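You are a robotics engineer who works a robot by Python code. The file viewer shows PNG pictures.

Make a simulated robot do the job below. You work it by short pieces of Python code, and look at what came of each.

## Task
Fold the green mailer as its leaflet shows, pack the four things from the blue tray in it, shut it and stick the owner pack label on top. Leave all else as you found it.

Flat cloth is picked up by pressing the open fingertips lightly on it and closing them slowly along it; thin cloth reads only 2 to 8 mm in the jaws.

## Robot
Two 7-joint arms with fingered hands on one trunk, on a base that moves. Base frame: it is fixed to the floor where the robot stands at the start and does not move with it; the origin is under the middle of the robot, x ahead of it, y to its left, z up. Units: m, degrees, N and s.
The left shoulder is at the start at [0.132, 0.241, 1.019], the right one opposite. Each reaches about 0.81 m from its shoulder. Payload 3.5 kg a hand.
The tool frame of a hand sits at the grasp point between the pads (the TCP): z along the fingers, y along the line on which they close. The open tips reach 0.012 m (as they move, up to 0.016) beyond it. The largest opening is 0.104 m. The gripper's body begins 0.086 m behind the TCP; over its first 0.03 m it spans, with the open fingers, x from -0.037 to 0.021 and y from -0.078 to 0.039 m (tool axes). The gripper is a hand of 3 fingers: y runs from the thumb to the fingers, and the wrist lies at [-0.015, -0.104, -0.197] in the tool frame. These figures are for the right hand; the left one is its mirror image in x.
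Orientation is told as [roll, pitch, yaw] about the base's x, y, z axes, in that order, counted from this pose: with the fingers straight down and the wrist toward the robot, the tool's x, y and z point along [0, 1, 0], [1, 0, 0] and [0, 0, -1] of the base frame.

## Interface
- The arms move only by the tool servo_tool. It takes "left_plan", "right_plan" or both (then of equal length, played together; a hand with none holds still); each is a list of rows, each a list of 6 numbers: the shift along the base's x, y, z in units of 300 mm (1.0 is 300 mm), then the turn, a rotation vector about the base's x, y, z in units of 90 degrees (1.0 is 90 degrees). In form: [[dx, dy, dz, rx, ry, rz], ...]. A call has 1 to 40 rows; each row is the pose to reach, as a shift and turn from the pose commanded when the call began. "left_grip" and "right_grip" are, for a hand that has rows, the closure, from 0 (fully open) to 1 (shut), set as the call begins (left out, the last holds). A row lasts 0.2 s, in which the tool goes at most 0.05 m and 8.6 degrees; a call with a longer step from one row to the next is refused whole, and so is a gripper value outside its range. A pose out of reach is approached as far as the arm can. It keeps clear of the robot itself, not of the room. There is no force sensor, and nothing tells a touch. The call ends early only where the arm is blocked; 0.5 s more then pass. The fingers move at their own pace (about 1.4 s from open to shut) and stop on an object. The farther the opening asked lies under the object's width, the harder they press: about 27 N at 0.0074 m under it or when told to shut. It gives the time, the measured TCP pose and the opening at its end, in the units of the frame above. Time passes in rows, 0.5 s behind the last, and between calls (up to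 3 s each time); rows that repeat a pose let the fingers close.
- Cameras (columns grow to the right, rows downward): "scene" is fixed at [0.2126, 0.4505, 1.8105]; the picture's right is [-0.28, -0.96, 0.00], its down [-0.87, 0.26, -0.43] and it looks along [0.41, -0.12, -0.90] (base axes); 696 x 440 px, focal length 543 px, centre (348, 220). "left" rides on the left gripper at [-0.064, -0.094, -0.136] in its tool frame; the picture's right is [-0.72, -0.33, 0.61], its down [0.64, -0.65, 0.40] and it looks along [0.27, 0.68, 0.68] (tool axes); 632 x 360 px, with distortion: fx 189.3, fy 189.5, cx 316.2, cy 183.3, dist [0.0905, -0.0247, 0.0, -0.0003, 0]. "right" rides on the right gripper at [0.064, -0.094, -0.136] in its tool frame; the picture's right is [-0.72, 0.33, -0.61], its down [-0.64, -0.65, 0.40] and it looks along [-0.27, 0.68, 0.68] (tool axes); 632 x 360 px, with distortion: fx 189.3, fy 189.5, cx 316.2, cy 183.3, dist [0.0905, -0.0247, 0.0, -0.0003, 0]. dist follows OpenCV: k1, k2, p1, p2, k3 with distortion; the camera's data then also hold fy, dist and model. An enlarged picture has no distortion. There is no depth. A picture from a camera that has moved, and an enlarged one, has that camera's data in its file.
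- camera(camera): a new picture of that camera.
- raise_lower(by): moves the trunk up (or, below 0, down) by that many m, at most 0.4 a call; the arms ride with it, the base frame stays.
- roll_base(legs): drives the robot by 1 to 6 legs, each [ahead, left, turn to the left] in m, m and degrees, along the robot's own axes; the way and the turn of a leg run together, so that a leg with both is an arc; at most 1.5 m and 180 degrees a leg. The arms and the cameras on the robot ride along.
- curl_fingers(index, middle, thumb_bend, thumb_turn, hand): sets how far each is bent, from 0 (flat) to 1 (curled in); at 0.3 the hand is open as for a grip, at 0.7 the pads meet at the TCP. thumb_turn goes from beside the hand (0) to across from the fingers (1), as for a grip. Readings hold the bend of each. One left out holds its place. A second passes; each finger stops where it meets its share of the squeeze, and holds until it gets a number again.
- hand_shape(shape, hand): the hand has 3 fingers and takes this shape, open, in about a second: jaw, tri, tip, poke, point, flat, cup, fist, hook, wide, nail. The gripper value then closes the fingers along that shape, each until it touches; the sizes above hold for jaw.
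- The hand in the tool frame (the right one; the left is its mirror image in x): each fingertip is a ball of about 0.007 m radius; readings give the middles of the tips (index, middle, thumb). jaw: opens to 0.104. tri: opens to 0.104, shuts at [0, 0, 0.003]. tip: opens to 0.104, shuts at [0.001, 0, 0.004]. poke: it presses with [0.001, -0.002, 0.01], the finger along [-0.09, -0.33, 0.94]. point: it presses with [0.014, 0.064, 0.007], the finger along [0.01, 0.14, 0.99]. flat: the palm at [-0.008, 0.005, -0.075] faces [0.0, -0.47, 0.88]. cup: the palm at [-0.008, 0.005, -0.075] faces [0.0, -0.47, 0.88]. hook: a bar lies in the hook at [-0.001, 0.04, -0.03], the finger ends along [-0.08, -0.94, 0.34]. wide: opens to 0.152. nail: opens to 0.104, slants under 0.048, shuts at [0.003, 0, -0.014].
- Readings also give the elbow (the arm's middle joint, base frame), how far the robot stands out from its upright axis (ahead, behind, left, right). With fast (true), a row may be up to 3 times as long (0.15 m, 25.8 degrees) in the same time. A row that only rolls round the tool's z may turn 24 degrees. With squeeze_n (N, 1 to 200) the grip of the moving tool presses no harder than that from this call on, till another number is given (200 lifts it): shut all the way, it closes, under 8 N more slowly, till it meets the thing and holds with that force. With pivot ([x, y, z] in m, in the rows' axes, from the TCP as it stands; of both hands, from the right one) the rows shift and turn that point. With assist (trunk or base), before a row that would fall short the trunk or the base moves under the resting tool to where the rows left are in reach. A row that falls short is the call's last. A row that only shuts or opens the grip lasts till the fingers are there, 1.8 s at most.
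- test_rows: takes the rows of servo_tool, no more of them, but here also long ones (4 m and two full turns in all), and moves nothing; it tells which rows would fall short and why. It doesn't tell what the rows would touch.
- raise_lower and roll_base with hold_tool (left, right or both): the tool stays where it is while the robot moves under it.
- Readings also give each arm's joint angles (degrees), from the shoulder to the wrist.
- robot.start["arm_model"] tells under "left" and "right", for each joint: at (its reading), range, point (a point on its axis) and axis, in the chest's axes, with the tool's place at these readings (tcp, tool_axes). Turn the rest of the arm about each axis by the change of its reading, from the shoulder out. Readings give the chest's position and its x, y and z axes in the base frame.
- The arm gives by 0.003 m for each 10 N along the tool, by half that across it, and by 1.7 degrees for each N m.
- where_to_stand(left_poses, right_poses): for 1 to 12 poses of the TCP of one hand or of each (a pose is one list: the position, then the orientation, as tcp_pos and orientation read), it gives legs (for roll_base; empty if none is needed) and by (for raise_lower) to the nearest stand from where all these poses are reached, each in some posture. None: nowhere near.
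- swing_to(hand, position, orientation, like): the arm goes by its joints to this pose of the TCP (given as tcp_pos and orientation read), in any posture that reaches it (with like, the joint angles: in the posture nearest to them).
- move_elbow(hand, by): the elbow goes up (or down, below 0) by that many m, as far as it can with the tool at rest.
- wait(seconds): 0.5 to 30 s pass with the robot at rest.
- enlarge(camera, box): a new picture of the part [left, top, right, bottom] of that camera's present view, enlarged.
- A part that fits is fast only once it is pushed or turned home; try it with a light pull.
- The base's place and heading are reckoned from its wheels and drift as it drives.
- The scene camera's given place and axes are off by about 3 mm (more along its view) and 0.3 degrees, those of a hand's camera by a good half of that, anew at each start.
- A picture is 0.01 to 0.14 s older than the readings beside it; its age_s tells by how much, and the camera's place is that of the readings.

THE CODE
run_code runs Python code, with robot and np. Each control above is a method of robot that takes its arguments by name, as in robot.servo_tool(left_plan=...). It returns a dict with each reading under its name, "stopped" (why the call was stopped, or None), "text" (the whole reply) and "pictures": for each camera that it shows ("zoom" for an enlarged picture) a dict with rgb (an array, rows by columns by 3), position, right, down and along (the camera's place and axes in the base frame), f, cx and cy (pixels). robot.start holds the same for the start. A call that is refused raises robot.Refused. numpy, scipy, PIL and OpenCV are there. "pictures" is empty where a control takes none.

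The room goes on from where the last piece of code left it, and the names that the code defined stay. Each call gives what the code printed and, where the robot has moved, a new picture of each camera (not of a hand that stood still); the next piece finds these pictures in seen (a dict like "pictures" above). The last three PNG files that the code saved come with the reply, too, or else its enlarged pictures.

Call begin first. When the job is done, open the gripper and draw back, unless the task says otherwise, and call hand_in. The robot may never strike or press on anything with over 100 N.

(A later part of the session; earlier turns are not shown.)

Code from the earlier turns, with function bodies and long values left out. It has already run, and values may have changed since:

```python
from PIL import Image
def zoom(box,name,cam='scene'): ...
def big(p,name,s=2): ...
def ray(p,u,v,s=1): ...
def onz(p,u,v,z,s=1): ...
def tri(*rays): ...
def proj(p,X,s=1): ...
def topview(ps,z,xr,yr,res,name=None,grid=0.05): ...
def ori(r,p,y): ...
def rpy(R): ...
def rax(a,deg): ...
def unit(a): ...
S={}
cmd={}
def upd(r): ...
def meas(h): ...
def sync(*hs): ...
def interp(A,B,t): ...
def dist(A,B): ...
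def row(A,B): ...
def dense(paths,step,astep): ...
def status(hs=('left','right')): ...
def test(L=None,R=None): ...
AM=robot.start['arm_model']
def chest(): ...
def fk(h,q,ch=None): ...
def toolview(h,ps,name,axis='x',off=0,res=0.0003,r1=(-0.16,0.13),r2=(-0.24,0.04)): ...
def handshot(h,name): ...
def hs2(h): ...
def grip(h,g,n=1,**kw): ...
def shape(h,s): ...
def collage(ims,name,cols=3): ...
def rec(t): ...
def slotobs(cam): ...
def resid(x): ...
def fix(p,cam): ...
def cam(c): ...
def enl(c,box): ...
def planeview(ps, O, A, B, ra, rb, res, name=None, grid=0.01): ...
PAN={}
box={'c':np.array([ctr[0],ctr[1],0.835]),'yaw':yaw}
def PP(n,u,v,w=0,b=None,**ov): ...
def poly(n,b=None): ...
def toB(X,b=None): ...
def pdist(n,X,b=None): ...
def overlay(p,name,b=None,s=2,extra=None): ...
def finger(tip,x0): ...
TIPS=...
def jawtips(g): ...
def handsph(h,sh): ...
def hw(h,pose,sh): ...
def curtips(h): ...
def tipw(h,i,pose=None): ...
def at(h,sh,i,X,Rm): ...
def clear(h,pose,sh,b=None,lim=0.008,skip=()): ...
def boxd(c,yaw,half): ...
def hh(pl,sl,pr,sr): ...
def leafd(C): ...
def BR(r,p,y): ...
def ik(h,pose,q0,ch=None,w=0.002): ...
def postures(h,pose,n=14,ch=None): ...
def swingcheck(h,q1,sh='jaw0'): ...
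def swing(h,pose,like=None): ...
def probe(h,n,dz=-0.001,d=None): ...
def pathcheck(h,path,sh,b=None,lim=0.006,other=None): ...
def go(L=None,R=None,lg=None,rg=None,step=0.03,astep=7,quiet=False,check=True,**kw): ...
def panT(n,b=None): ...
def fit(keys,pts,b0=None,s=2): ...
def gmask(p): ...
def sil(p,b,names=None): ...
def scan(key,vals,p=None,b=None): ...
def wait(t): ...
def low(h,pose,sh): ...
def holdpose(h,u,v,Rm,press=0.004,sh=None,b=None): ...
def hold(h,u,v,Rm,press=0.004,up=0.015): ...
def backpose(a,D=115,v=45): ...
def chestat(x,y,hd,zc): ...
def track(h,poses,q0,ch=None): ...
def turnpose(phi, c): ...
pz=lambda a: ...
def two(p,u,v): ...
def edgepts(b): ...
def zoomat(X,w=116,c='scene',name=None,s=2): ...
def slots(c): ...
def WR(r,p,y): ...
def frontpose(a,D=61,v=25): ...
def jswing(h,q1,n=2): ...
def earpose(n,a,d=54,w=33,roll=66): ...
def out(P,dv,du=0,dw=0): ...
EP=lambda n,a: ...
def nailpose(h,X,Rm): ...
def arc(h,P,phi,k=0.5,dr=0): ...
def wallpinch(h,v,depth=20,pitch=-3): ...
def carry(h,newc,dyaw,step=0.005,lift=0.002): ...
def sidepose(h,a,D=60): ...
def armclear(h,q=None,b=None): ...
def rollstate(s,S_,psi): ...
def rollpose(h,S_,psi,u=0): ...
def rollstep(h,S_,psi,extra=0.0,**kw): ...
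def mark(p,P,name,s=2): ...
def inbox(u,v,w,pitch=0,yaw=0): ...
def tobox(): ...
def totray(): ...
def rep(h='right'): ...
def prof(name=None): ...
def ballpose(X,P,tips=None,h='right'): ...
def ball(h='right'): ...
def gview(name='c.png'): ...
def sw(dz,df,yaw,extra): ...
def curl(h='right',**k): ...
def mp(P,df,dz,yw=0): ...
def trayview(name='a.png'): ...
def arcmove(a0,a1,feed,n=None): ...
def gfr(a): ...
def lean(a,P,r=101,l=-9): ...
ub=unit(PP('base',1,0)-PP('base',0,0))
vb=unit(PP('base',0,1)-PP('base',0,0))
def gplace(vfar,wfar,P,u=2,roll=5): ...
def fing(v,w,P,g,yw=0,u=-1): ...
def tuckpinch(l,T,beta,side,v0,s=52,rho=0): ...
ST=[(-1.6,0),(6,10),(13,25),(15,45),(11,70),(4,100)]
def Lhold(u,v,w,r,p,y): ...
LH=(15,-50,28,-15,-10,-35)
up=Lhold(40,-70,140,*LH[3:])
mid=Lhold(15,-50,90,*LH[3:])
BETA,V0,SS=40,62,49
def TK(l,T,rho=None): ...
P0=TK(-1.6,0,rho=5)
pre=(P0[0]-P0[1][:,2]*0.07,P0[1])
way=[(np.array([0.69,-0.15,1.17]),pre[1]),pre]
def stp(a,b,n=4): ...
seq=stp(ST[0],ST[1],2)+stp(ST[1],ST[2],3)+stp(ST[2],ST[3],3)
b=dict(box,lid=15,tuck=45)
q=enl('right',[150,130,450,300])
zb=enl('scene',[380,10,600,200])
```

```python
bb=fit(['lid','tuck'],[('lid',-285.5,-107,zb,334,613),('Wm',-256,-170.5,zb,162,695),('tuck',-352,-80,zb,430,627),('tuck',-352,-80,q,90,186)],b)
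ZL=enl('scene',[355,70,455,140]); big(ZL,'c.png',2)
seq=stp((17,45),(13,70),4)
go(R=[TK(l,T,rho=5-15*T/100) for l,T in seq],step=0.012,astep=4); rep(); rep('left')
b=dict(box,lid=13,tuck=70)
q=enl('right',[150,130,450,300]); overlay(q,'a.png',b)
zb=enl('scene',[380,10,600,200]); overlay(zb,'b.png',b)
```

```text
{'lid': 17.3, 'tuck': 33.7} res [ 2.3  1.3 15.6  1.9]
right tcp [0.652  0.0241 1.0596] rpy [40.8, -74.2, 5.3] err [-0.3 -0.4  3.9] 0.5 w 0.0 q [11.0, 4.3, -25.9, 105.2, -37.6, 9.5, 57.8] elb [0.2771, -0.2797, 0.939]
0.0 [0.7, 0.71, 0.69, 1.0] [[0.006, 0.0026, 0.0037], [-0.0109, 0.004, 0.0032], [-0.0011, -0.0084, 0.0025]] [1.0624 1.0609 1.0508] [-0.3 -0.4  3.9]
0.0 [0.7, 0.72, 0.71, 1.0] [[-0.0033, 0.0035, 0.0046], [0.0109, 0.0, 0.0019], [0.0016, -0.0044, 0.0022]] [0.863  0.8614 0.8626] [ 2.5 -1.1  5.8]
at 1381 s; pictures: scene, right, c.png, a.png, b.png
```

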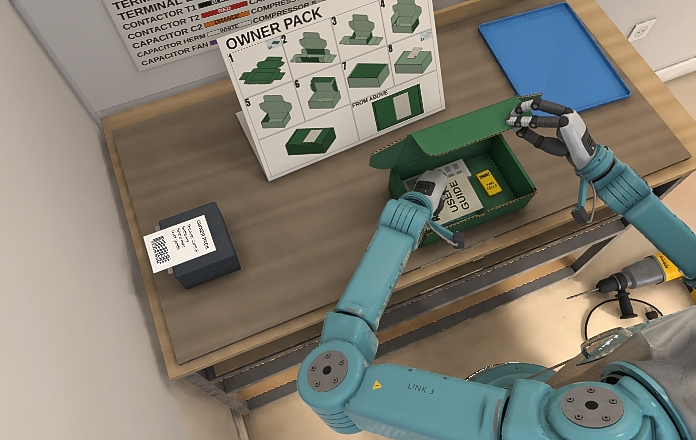

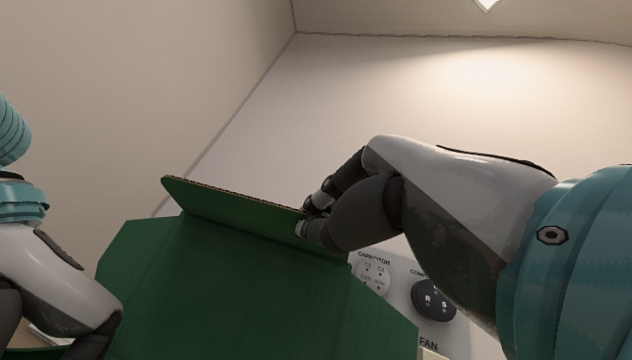

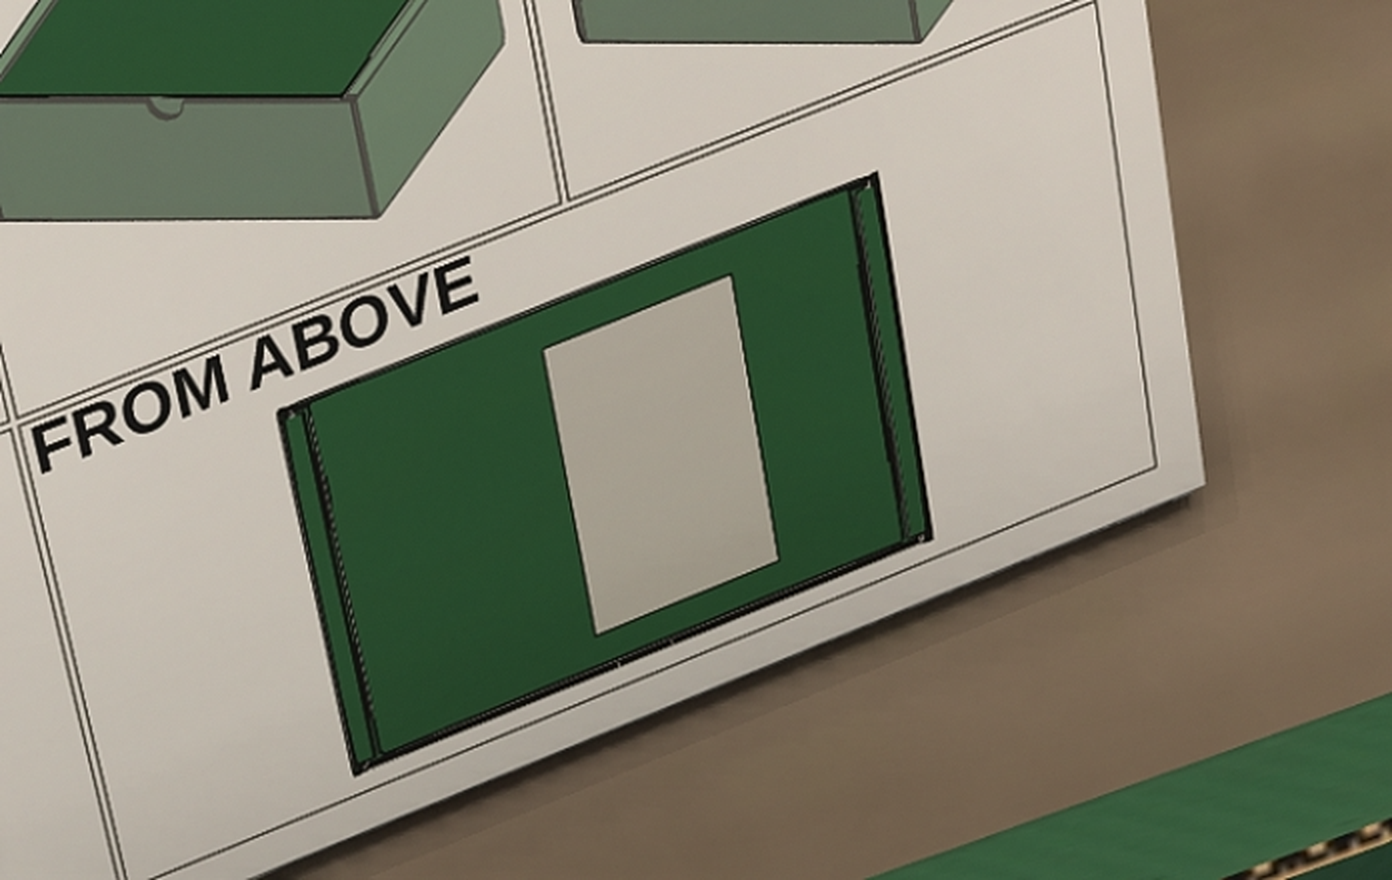

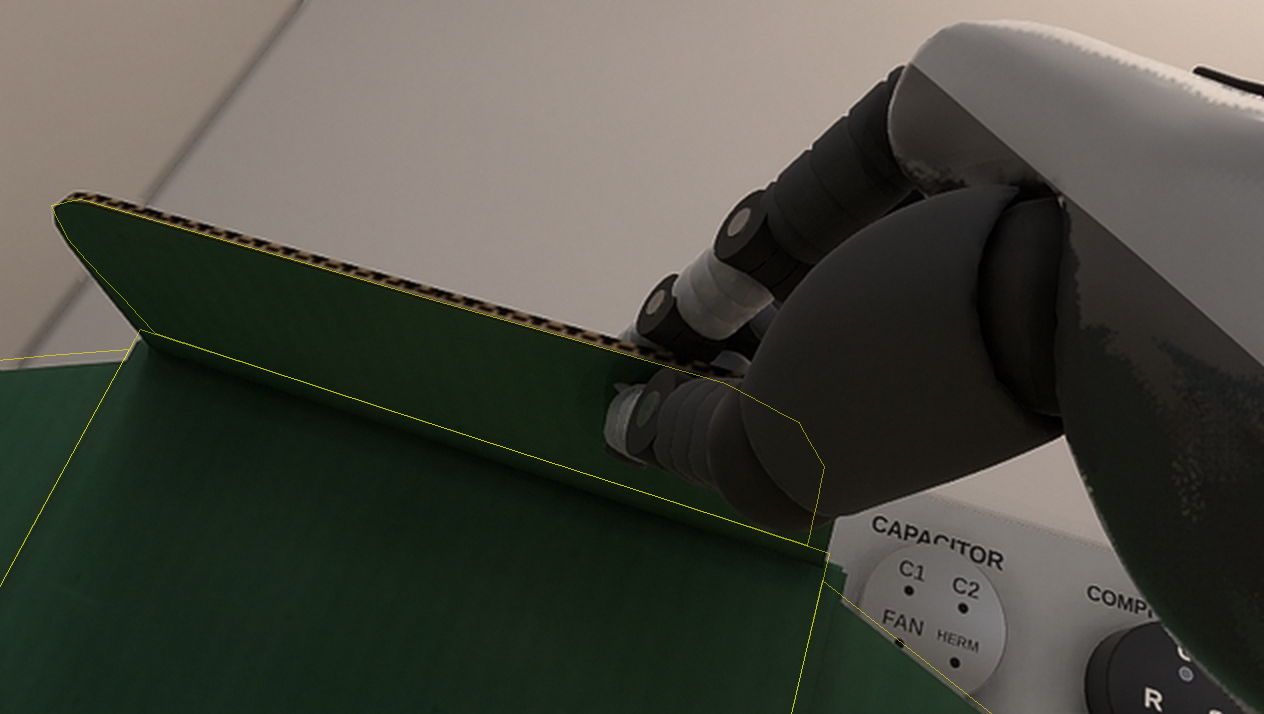

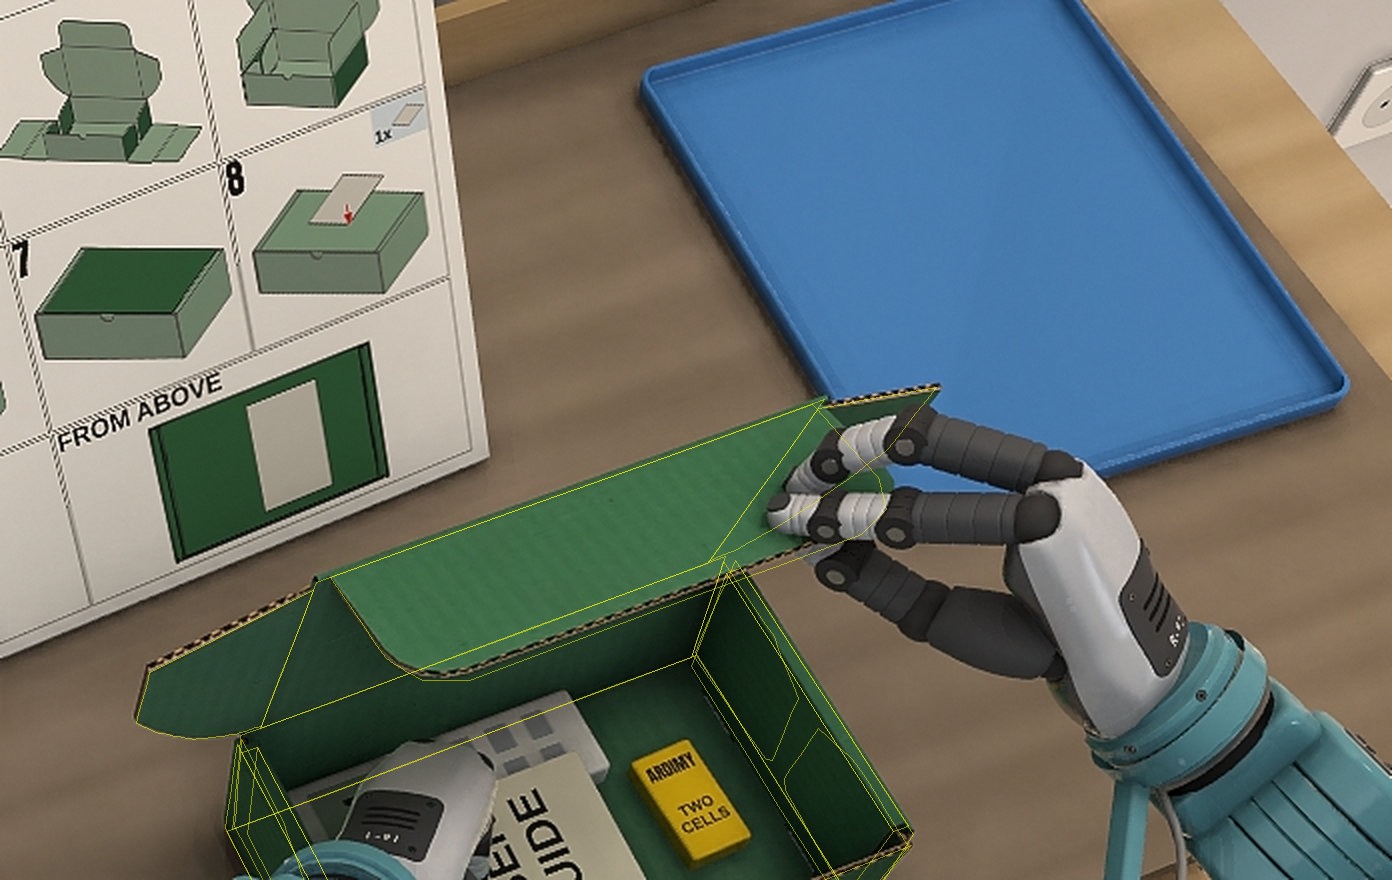

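```python
seq=stp((13,70),(5,95),4)
go(R=[TK(l,T,rho=5-15*T/100) for l,T in seq],step=0.012,astep=4); rep()
b=dict(box,lid=5,tuck=95)
zb=enl('scene',[380,10,600,200]); overlay(zb,'a.png',b)
seq=stp((5,95),(1,63),4)
go(R=[TK(l,T,rho=-9+(95-T)*0.15) for l,T in seq],step=0.012,astep=4); rep()
grip('right',0.55,n=4)
P=cmd['right']; go(R=(P[0]-P[1][:,2]*0.07,P[1]),step=0.015)
b=dict(box,lid=1,tuck=62)
zb=enl('scene',[340,40,600,270]); overlay(zb,'b.png',b); q=cam('right'); overlay(q,'c.png',b)
```

```text
right tcp [0.6719 0.0267 1.044 ] rpy [42.3, -87.3, 4.1] err [0.9 0.2 1.6] 0.3 w 0.0 q [13.7, -3.7, -17.2, 87.8, -33.5, 35.1, 42.6] elb [0.2862, -0.2387, 0.9435]
0.0 [0.7, 0.71, 0.69, 1.0] [[0.0061, 0.0025, 0.003], [-0.0109, 0.004, 0.0032], [-0.0013, -0.0098, 0.0027]] [1.0466 1.0475 1.0341] [0.9 0.2 1.6]
right tcp [0.6899 0.0284 1.0745] rpy [40.3, -56.0, 5.7] err [2.6 0.1 1.2] 0.3 w 0.0 q [27.5, 16.1, -38.3, 109.5, -15.5, -21.1, 61.0] elb [0.358, -0.3268, 0.9727]
0.0 [0.71, 0.71, 0.69, 1.0] [[0.0063, 0.0004, 0.0036], [-0.011, 0.0025, 0.0026], [-0.0013, -0.0098, 0.0027]] [1.0756 1.0715 1.0648] [2.6 0.1 1.2]
right tcp [ 0.6483 -0.0217  1.1029] rpy [40.0, -56.0, 5.9] err [ 0.4 -0.5 -0.3] 0.3 w 0.0459 q [23.3, 26.7, -35.6, 125.1, -10.2, -27.3, 61.6] elb [0.337, -0.3809, 0.9813]
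at 1388 s; pictures: scene, right, a.png, b.png, c.png
```

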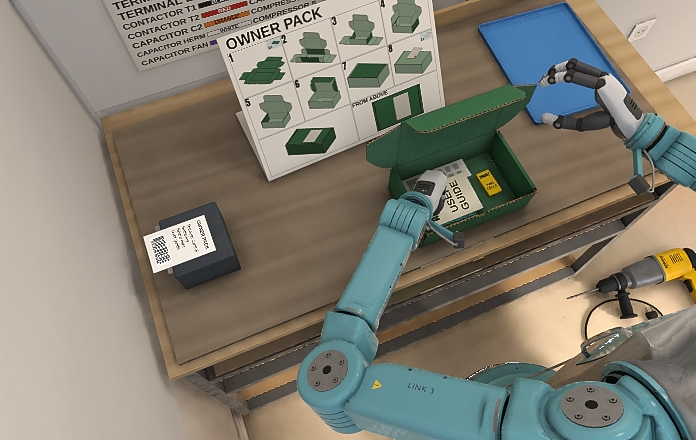

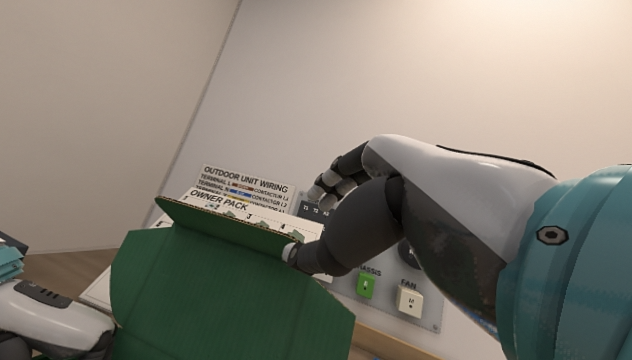

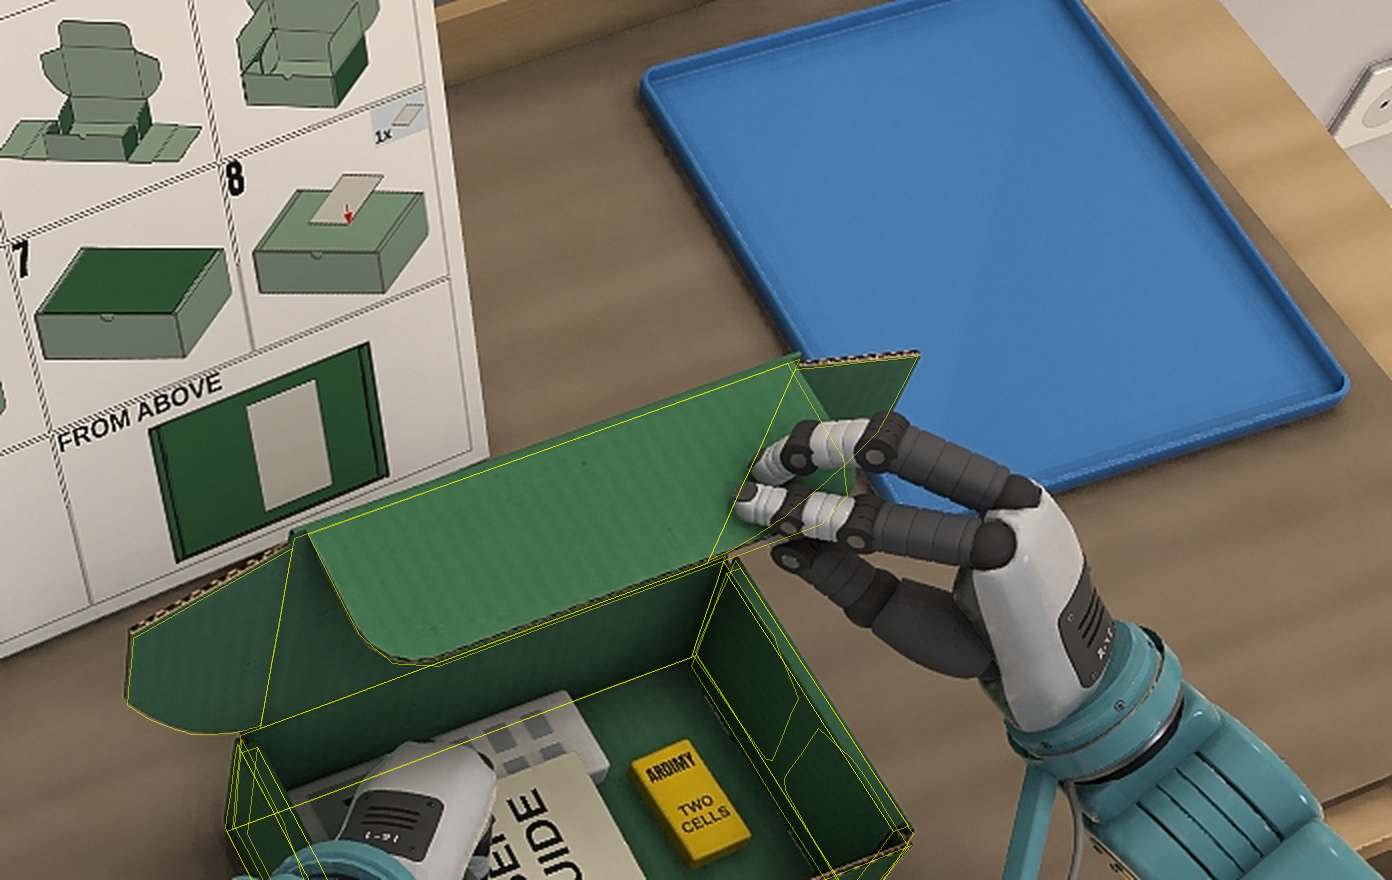

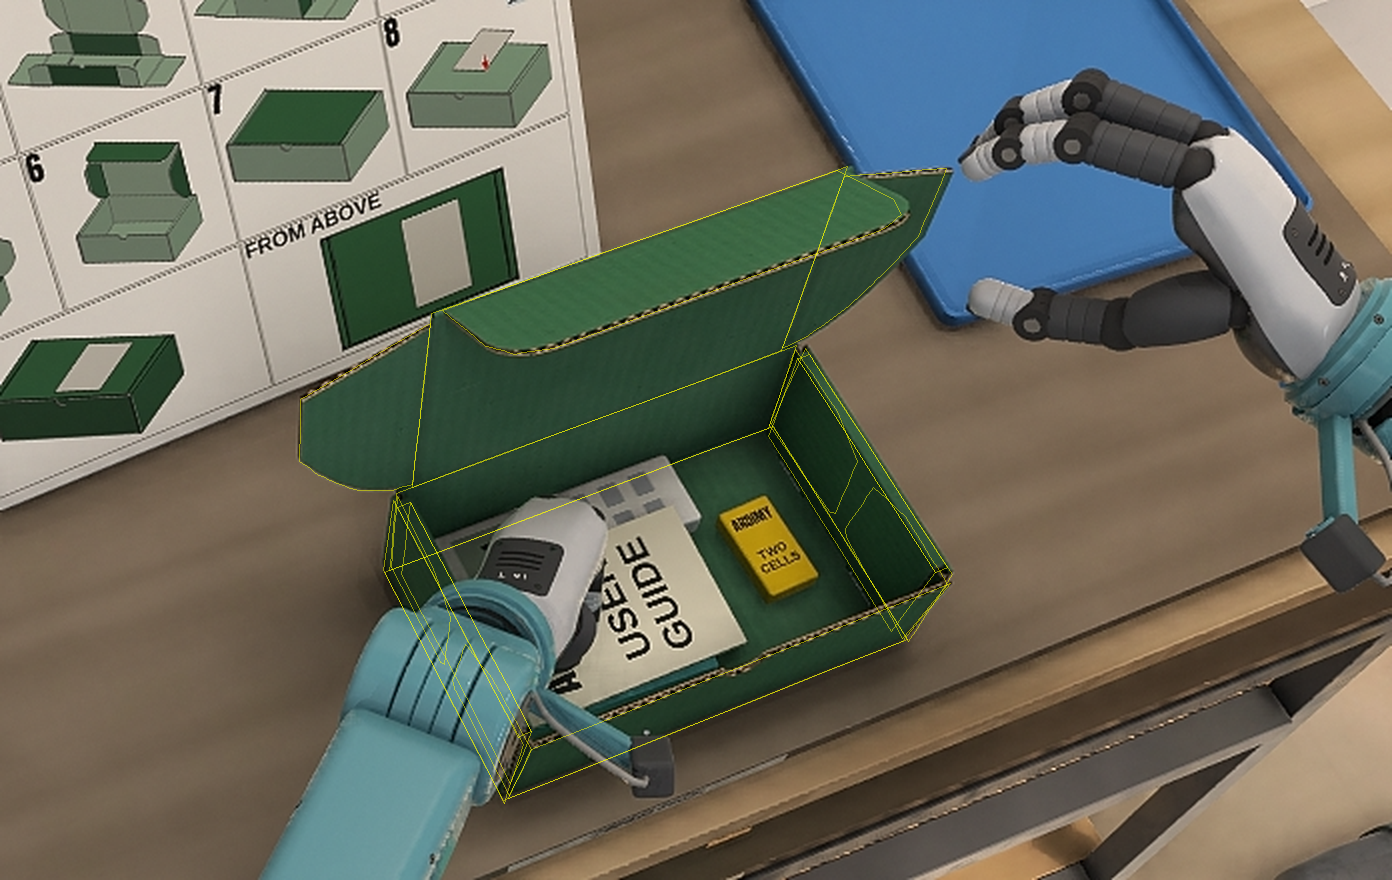

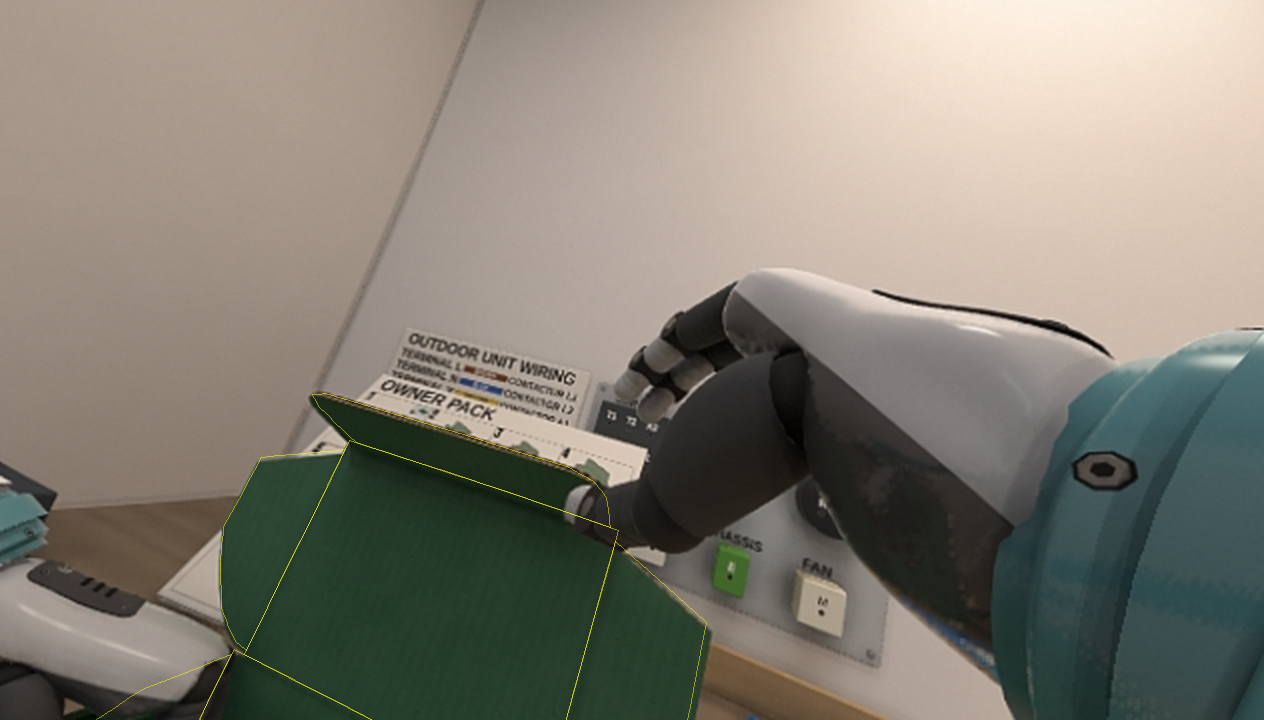

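```python
box['lid']=1; box['tuck']=62
print(box)
import inspect
print(TIPS)
status()
p=enl('scene',[340,20,620,270])
```

```text
{'c': array([0.642 , 0.088 , 0.8343]), 'yaw': np.float64(186.19748571565086), 'F': 86, 'B': 86.3, 'lid': 1, 'tuck': 62, 'eFp': 89, 'eBp': 89, 'Sp': 90, 'Tp': 90.0, 'Ip': 90.0, 'Wp': 0.0, 'eFm': 89, 'eBm': 89, 'Sm': 90, 'Tm': 90.0, 'Im': 90.0, 'Wm': 0.0}
{'jaw0': [[0.006, 0.059, 0.003], [-0.011, 0.059, 0.004], [0, -0.059, 0.002]], 'jaw1': [[0.0057, 0.0028, 0.0042], [-0.0111, 0.002, 0.0032], [-0.0006, -0.006, 0.003]], 'nail': [[0.0015, 0.0291, -0.0142], [-0.0089, -0.0043, -0.0473], [0.0008, -0.0314, -0.0146]], 'point': [[0.0137, 0.0618, 0.0002], [-0.0093, -0.0068, -0.0578], [0.0166, 0.0304, -0.027]], 'poke': [[-0.0001, 0.0133, 0.0055], [-0.0092, -0.0032, -0.0412], [0.0358, 0.0401, -0.0302]], 'flat': [[0.0114, 0.0937, -0.0209], [-0.0114, 0.1007, -0.0132], [0.0421, 0.0568, -0.0474]], 'tip1': [[0.0007, 0.0056, 0.0043], [-0.0091, -0.0047, -0.0474], [-0.0003, -0.0073, 0.0043]], 'wide': [[0.0063, 0.0811, -0.0135], [-0.0103, 0.0795, -0.012], [0.0069, -0.0765, -0.0101]], 'hook': [[0.0082, 0.033, -0.0163], [-0.0103, 0.0392, -0.01], [0.0495, 0.0501, -0.0426]]}
left tcp [0.6244 0.1362 0.8657] rpy [-14.8, -10.3, -29.1] err [ 2.8 -1.1  5.6] 0.4 w 0.0 q [51.3, 47.2, -68.9, 98.5, 62.5, -32.2, 15.1] elb [0.3193, 0.4223, 1.0862]
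right tcp [ 0.6483 -0.0217  1.1029] rpy [40.0, -56.0, 5.9] err [ 0.4 -0.5 -0.3] 0.3 w 0.0459 q [23.3, 26.7, -35.6, 125.1, -10.2, -27.3, 61.6] elb [0.337, -0.3809, 0.9813]
at 1388 s; pictures: 1494_zoom.png
```

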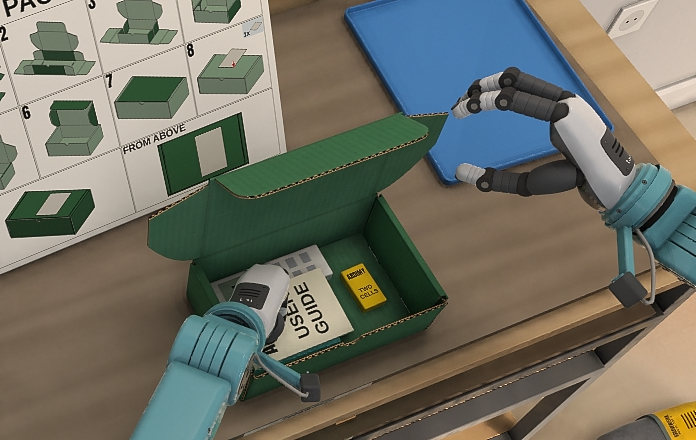

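```python
for n,v in PAN.items(): print(n,v[0],v[1],v[2],np.round(np.array(v[3]),1).tolist())
p=enl('scene',[335,20,465,150]); big(p,'a.png') if False else Image.fromarray(np.asarray(p['rgb']).astype(np.uint8)).save('a.png')
p=enl('scene',[340,20,620,270]); overlay(p,'b.png')
```

```text
base None None None [[72, 119], [72, -119], [-72, -119], [-72, 119]]
F base (72, 0) (1, 0) [[72, 116], [145, 116], [145, -116], [72, -116]]
B base (-72, 0) (-1, 0) [[-72.0, 116.0], [-145.5, 116.0], [-145.5, -116.0], [-72.0, -116.0]]
lid B (-145.5, 0) (-1, 0) [[-145.5, 107.0], [-285.5, 107.0], [-285.5, -107.0], [-145.5, -107.0]]
tuck lid (-285.5, 0) (-1, 0) [[-285.5, 101.5], [-330.0, 101.5], [-345.0, 95.0], [-352.0, 80.0], [-352.0, -80.0], [-345.0, -95.0], [-330.0, -101.5], [-285.5, -101.5]]
eFp F (0, 115.5) (0, 1) [[75, 116], [75, 179], [79, 183], [127, 183], [140, 158], [143, 116]]
eBp B (0, 115.5) (0, 1) [[-75, 116], [-75, 179], [-79, 183], [-127, 183], [-140, 158], [-143, 116]]
Sp base (0, 119) (0, 1) [[73.5, 119.0], [73.5, 192.5], [-73.5, 192.5], [-73.5, 119.0]]
Tp Sp (0, 192.5) (0, 1) [[69.0, 192.5], [69.0, 199.5], [-69.0, 199.5], [-69.0, 192.5]]
Ip Tp (0, 199.5) (0, 1) [[69.0, 199.5], [66.0, 270.0], [-66.0, 270.0], [-69.0, 199.5]]
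Wp lid (0, 107) (0, 1) [[-148.0, 107.0], [-150.0, 119.0], [-156.0, 130.0], [-163.0, 140.0], [-175.0, 150.0], [-188.0, 160.0], [-206.0, 170.5], [-256.0, 170.5], [-279.0, 107.0]]
eFm F (0, -115.5) (0, -1) [[75, -116], [75, -179], [79, -183], [127, -183], [140, -158], [143, -116]]
eBm B (0, -115.5) (0, -1) [[-75, -116], [-75, -179], [-79, -183], [-127, -183], [-140, -158], [-143, -116]]
Sm base (0, -119) (0, -1) [[73.5, -119.0], [73.5, -192.5], [-73.5, -192.5], [-73.5, -119.0]]
Tm Sm (0, -192.5) (0, -1) [[69.0, -192.5], [69.0, -199.5], [-69.0, -199.5], [-69.0, -192.5]]
Im Tm (0, -199.5) (0, -1) [[69.0, -199.5], [66.0, -270.0], [-66.0, -270.0], [-69.0, -199.5]]
Wm lid (0, -107) (0, -1) [[-148.0, -107.0], [-150.0, -119.0], [-156.0, -130.0], [-163.0, -140.0], [-175.0, -150.0], [-188.0, -160.0], [-206.0, -170.5], [-256.0, -170.5], [-279.0, -107.0]]
at 1388 s; pictures: a.png, b.png
```

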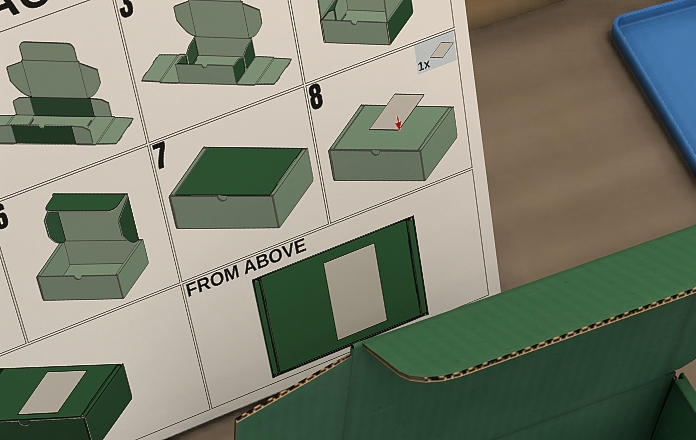

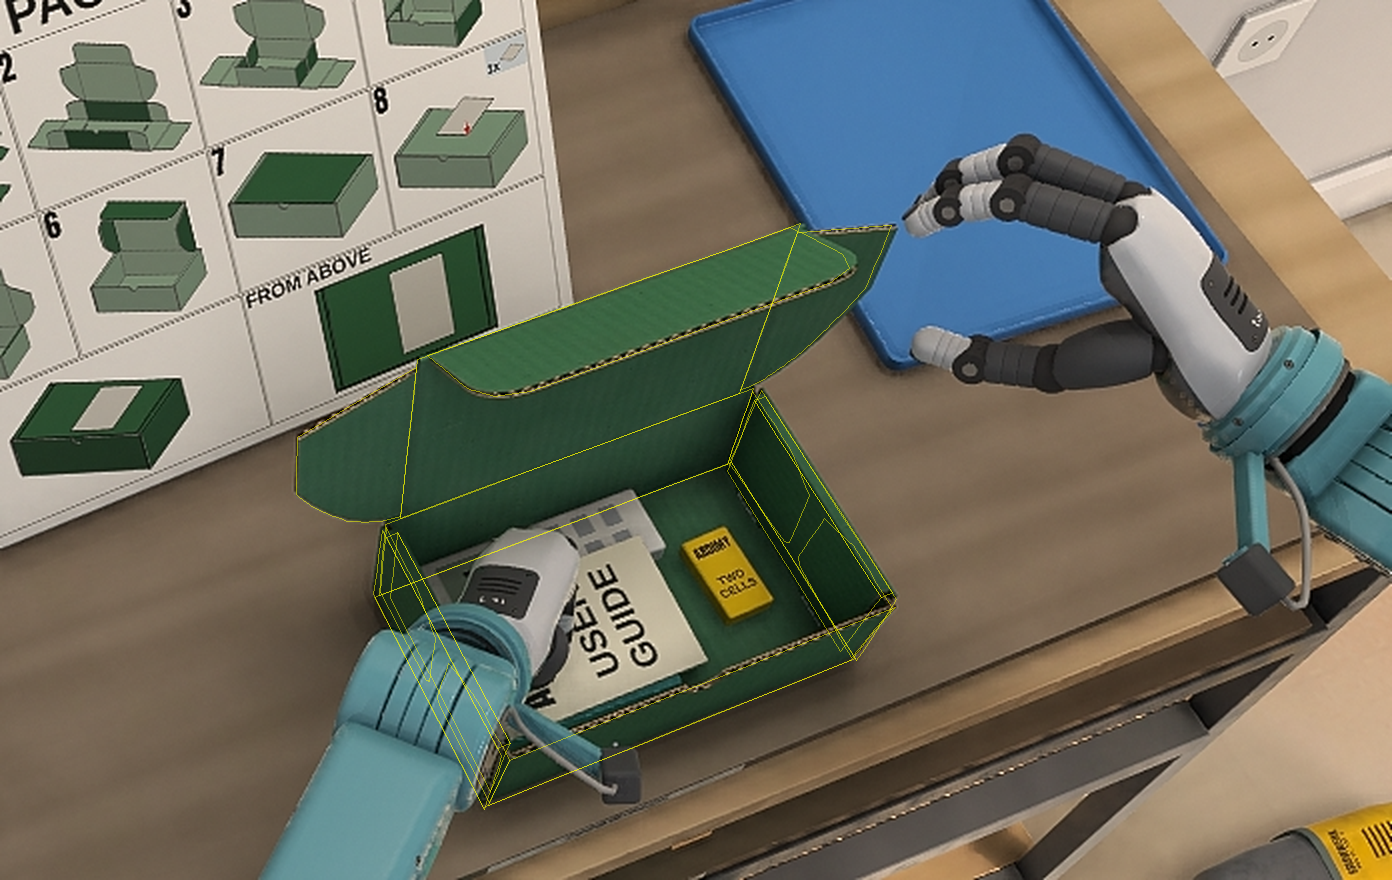

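```python
def lidW(W): return 1+ 22*min(max(W,0)/35,1)*np.cos(np.radians(W))*0.9
def wingX(side,W,d=52,s=60,off=8.3,l=None):
    n='W'+side; sg=1 if side=='p' else -1
    l=lidW(W) if l is None else l
    b=dict(box,lid=l,**{n:W})
    return PP(n,-145.5-s,sg*(107+d),-off,b),b
def wingR(side,yaw,pit,roll=0):
    # tool z points inward along v, turned by yaw toward the back(+)/front(-), pitched down by pit
    sg=1 if side=='p' else -1
    z=-sg*vb*np.cos(np.radians(yaw))-ub*np.sin(np.radians(yaw)); z=z*np.cos(np.radians(pit))-np.array([0,0,1])*np.sin(np.radians(pit))
    y=-ub*np.cos(np.radians(yaw))+sg*vb*np.sin(np.radians(yaw))
    Rm=np.c_[np.cross(y,z),y,z]
    return rax(z,roll)@Rm
print(ub,vb,rpy(wingR('p',0,20)))
for W in [-10,0,20,35,50,70,90,105,118]:
    X,b=wingX('p',W)
    yaw=np.interp(W,[0,60,118],[-5,5,15])
    P=at('right','point',0,X,wingR('p',yaw,20))
    print(W,round(b['lid'],1),toB(X).round(),clear('right',P,'point',b,0.012),clear('left',meas('left'),'jaw1',b,0.02),hh(meas('left'),'jaw1',P,'point'))
ps=[at('right','point',0,wingX('p',W)[0],wingR('p',np.interp(W,[0,60,118],[-5,5,15]),20)) for W in [-10,0,20,35,50,70,90,105,118]]
for t in track('right',ps,S['right_joints'] if 'right_joints' in S else [23,27,-36,125,-10,-27,62]): print(t)
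print(AM['right']['range'])
print([k for k in S])
```

```text
[-0.9942 -0.108   0.    ] [ 0.108  -0.9942  0.    ] [70.      0.      6.1975]
-10 1.0 [-97. 157. 132.] {('Wp', 'idxT'): 0, ('Wp', 'idx'): 1} {('base', 'thT'): 19, ('base', 'midT'): 18, ('Tm', 'th'): 19, ('Im', 'th'): 19, ('table', 'midT'): 19} (207, 'idx', 'idxT')
0 1.0 [-88. 159. 133.] {('Wp', 'idxT'): 0, ('Wp', 'idx'): 2} {('base', 'thT'): 19, ('base', 'midT'): 18, ('Tm', 'th'): 19, ('Im', 'th'): 19, ('table', 'midT'): 19} (206, 'idx', 'idxT')
20 11.6 [-59. 159. 131.] {('Wp', 'idxT'): 0, ('Wp', 'idx'): 4} {('base', 'thT'): 19, ('base', 'midT'): 18, ('Tm', 'th'): 19, ('Im', 'th'): 19, ('table', 'midT'): 19} (196, 'idx', 'idxT')
35 17.2 [-40. 154. 126.] {('Wp', 'idxT'): 0, ('Wp', 'idx'): 6} {('base', 'thT'): 19, ('base', 'midT'): 18, ('Tm', 'th'): 19, ('Im', 'th'): 19, ('table', 'midT'): 19} (188, 'idx', 'idxT')
50 13.7 [-32. 147. 126.] {('Wp', 'idxT'): 0, ('Wp', 'idx'): 7} {('base', 'thT'): 19, ('base', 'midT'): 18, ('Tm', 'th'): 19, ('Im', 'th'): 19, ('table', 'midT'): 19} (179, 'idx', 'idxT')
70 7.8 [-27. 133. 130.] {('Wp', 'idxT'): 0, ('Wp', 'idx'): 7} {('base', 'thT'): 19, ('base', 'midT'): 18, ('Tm', 'th'): 19, ('Im', 'th'): 19, ('table', 'midT'): 19} (165, 'idx', 'idxT')
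90 1.0 [-28. 115. 136.] {('Wp', 'idxT'): 0, ('Wp', 'idx'): 8} {('base', 'thT'): 19, ('base', 'midT'): 18, ('Tm', 'th'): 19, ('Im', 'th'): 19, ('table', 'midT'): 19} (149, 'idx', 'idxT')
105 -4.1 [-33. 102. 140.] {('Wp', 'idxT'): 0, ('Wp', 'idx'): 7} {('base', 'thT'): 19, ('base', 'midT'): 18, ('Tm', 'th'): 19, ('Im', 'th'): 19, ('table', 'midT'): 19} (137, 'idx', 'idxT')
118 -8.3 [-40.  90. 142.] {('Wp', 'idxT'): 0, ('Wp', 'idx'): 7} {('base', 'thT'): 19, ('base', 'midT'): 18, ('Tm', 'th'): 19, ('Im', 'th'): 19, ('table', 'midT'): 19} (128, 'idx', 'idxT')
(array([ 45.,  41., -55.,  84., 121., -25.,   6.]), 0.1, 43)
(array([ 38.,  39., -45.,  86., 110., -29.,  12.]), 0.0, 54)
(array([ 31.,  42., -43.,  97.,  96., -22.,  26.]), 0.0, 47)
(array([ 25.,  42., -41., 103.,  82., -20.,  38.]), 0.0, 41)
(array([ 20.,  38., -36., 107.,  66., -22.,  50.]), 0.0, 37)
(array([ 14.,  31., -30., 111.,  50., -28.,  59.]), 0.0, 33)
(array([ 12.,  24., -28., 113.,  37., -32.,  66.]), 0.0, 31)
(array([ 12.,  20., -29., 113.,  27., -34.,  72.]), 0.0, 31)
(array([ 14.,  17., -31., 112.,  19., -35.,  78.]), 0.0, 32)
[[-66.0, 170.0], [-23.0, 147.0], [-147.0, 147.0], [2.0, 144.0], [-164.0, 164.0], [-115.0, 115.0], [-172.0, 172.0]]
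['stopped', 'time_s', 'left_tcp_pos', 'left_orientation', 'left_grip_width', 'left_shape', 'left_bend', 'left_fingertips', 'left_joint angles', 'left_elbow', 'right_tcp_pos', 'right_orientation', 'right_grip_width', 'right_shape', 'right_bend', 'right_fingertips', 'right_joint angles', 'right_elbow', 'trunk travel left (down, up)', 'robot x, y, heading', 'stands out', 'chest position', 'chest axes', "left joints allow a turn about the tool's z of", 'last', "right joints allow a turn about the tool's z of", 'right hand out of reach, approached as far as the arm can']
at 1388 s; pictures: none, as the robot has not moved
```

```python
p0=(cmd['right'][0]+vb*0.06,cmd['right'][1])
pathcheck('right',[p0],'jaw0')
go(R=p0)
shape('right','point')
R1=wingR('p',-5,20)
pa=at('right','point',0,PP('base',-100,215,170),R1)
pb=at('right','point',0,PP('base',-108,200,135),R1)
pc=at('right','point',0,PP('base',-104,157,133),R1)
pathcheck('right',[pa,pb,pc],'point',other='jaw1')
go(R=[pa,pb,pc])
print(toB(tipw('right',0)),S['right_fingertips'])
p=enl('scene',[340,20,620,270]); overlay(p,'b.png',extra=np.array([tipw('right',0)]))
```

```text
right clear: {} 
right tcp [ 0.6555 -0.0812  1.1028] rpy [40.0, -56.1, 6.1] err [ 1.2 -0.3 -0.4] 0.1 w 0.0459 q [19.6, 37.3, -28.9, 126.6, -4.2, -20.6, 64.6] elb [0.3231, -0.4372, 1.0052]
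right clear: {('Wp', 'thT'): 6} (213, 'idx', 'idxT')
right tcp [ 0.7042 -0.0751  0.9535] rpy [69.8, 0.2, 11.4] err [ 1.5 -1.5 -1. ] 0.3 w 0.096 q [82.6, 42.3, -115.3, 81.3, 47.7, 22.5, 107.9] elb [0.4686, -0.4328, 1.1679]
[-105.2756  158.3993  131.679 ] [[0.0136, 0.0617, 0.0002], [-0.01, -0.007, -0.0566], [0.0171, 0.0311, -0.0283]]
at 1394 s; pictures: scene, right, b.png
```

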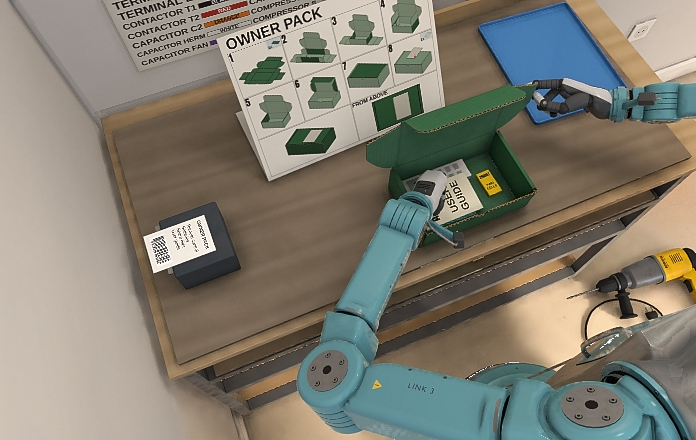

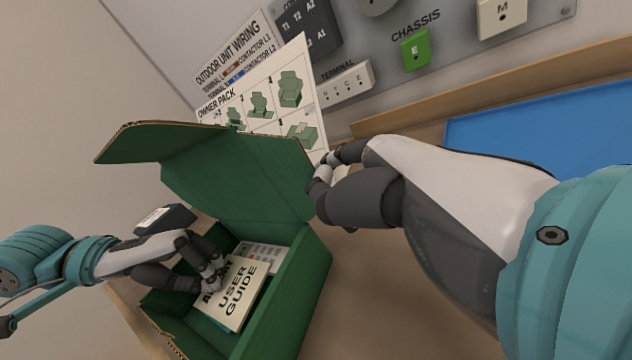

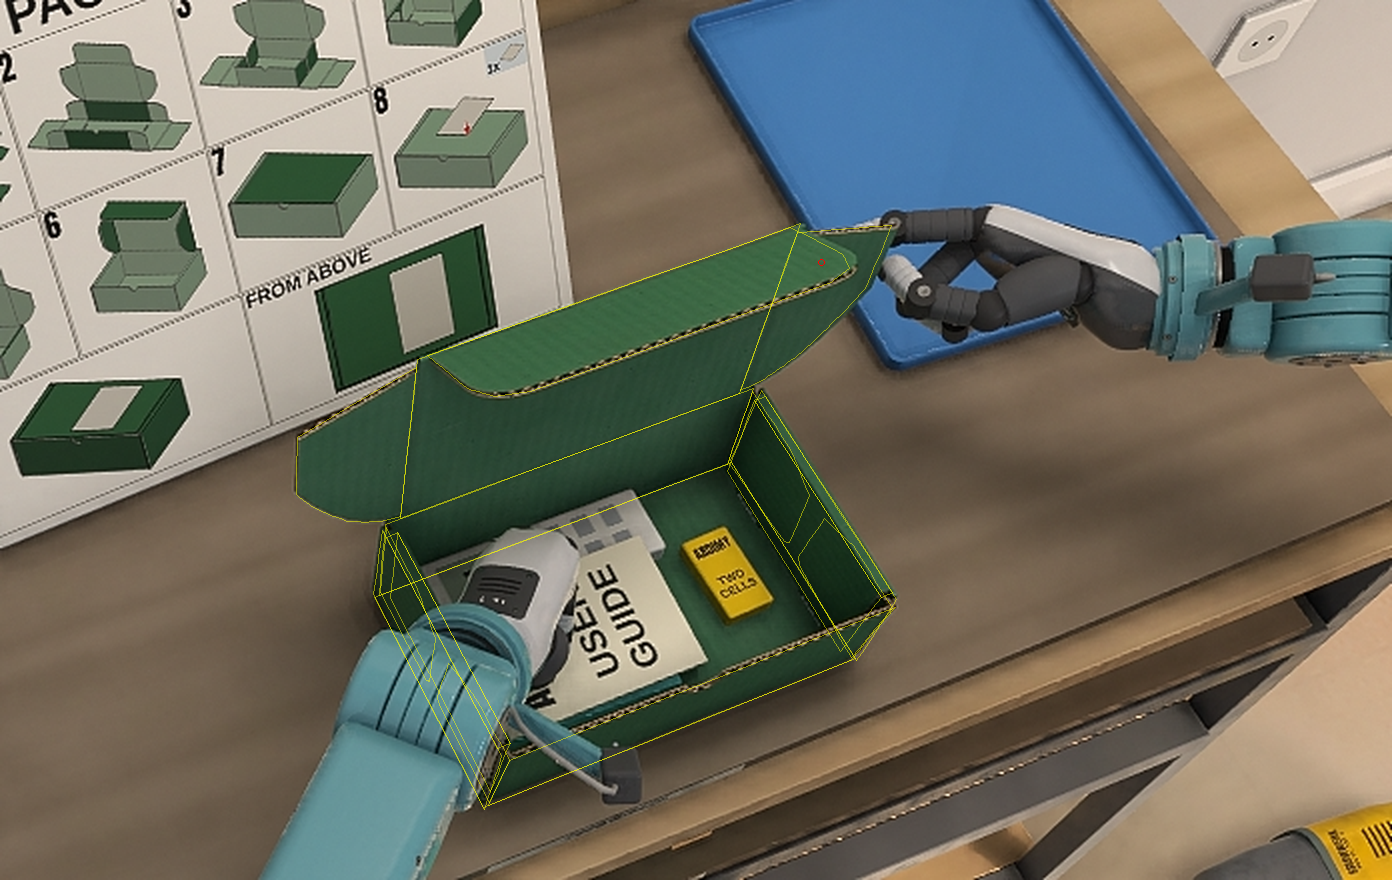

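```python
def wP(side,W,d=52,s=60,l=None,pit=20):
    h='right' if side=='p' else 'left'
    return at(h,'point',0,wingX(side,W,d,s,l=l)[0],wingR(side,np.interp(W,[0,60,118],[-5,5,15]),pit))
go(R=[wP('p',W,d=50) for W in [0,10,20,35]],step=0.008)
print(toB(tipw('right',0)),S['right_fingertips'])
p=enl('scene',[340,20,620,270]); overlay(p,'b.png',wingX('p',35)[1],extra=np.array([tipw('right',0)]))
overlay(cam('right'),'a.png',wingX('p',35)[1])
```

```text
right tcp [ 0.6426 -0.0718  0.9495] rpy [69.8, -0.2, 5.2] err [ 4.  -1.8  1.4] 0.3 w 0.0 q [48.7, 51.9, -74.0, 102.2, 57.3, -0.5, 77.4] elb [0.3883, -0.475, 1.0914]
[-47.0622 155.7242 129.1783] [[0.0144, 0.0637, -0.0007], [-0.01, -0.007, -0.0566], [0.0171, 0.0311, -0.0283]]
at 1396 s; pictures: scene, right, b.png, a.png
```

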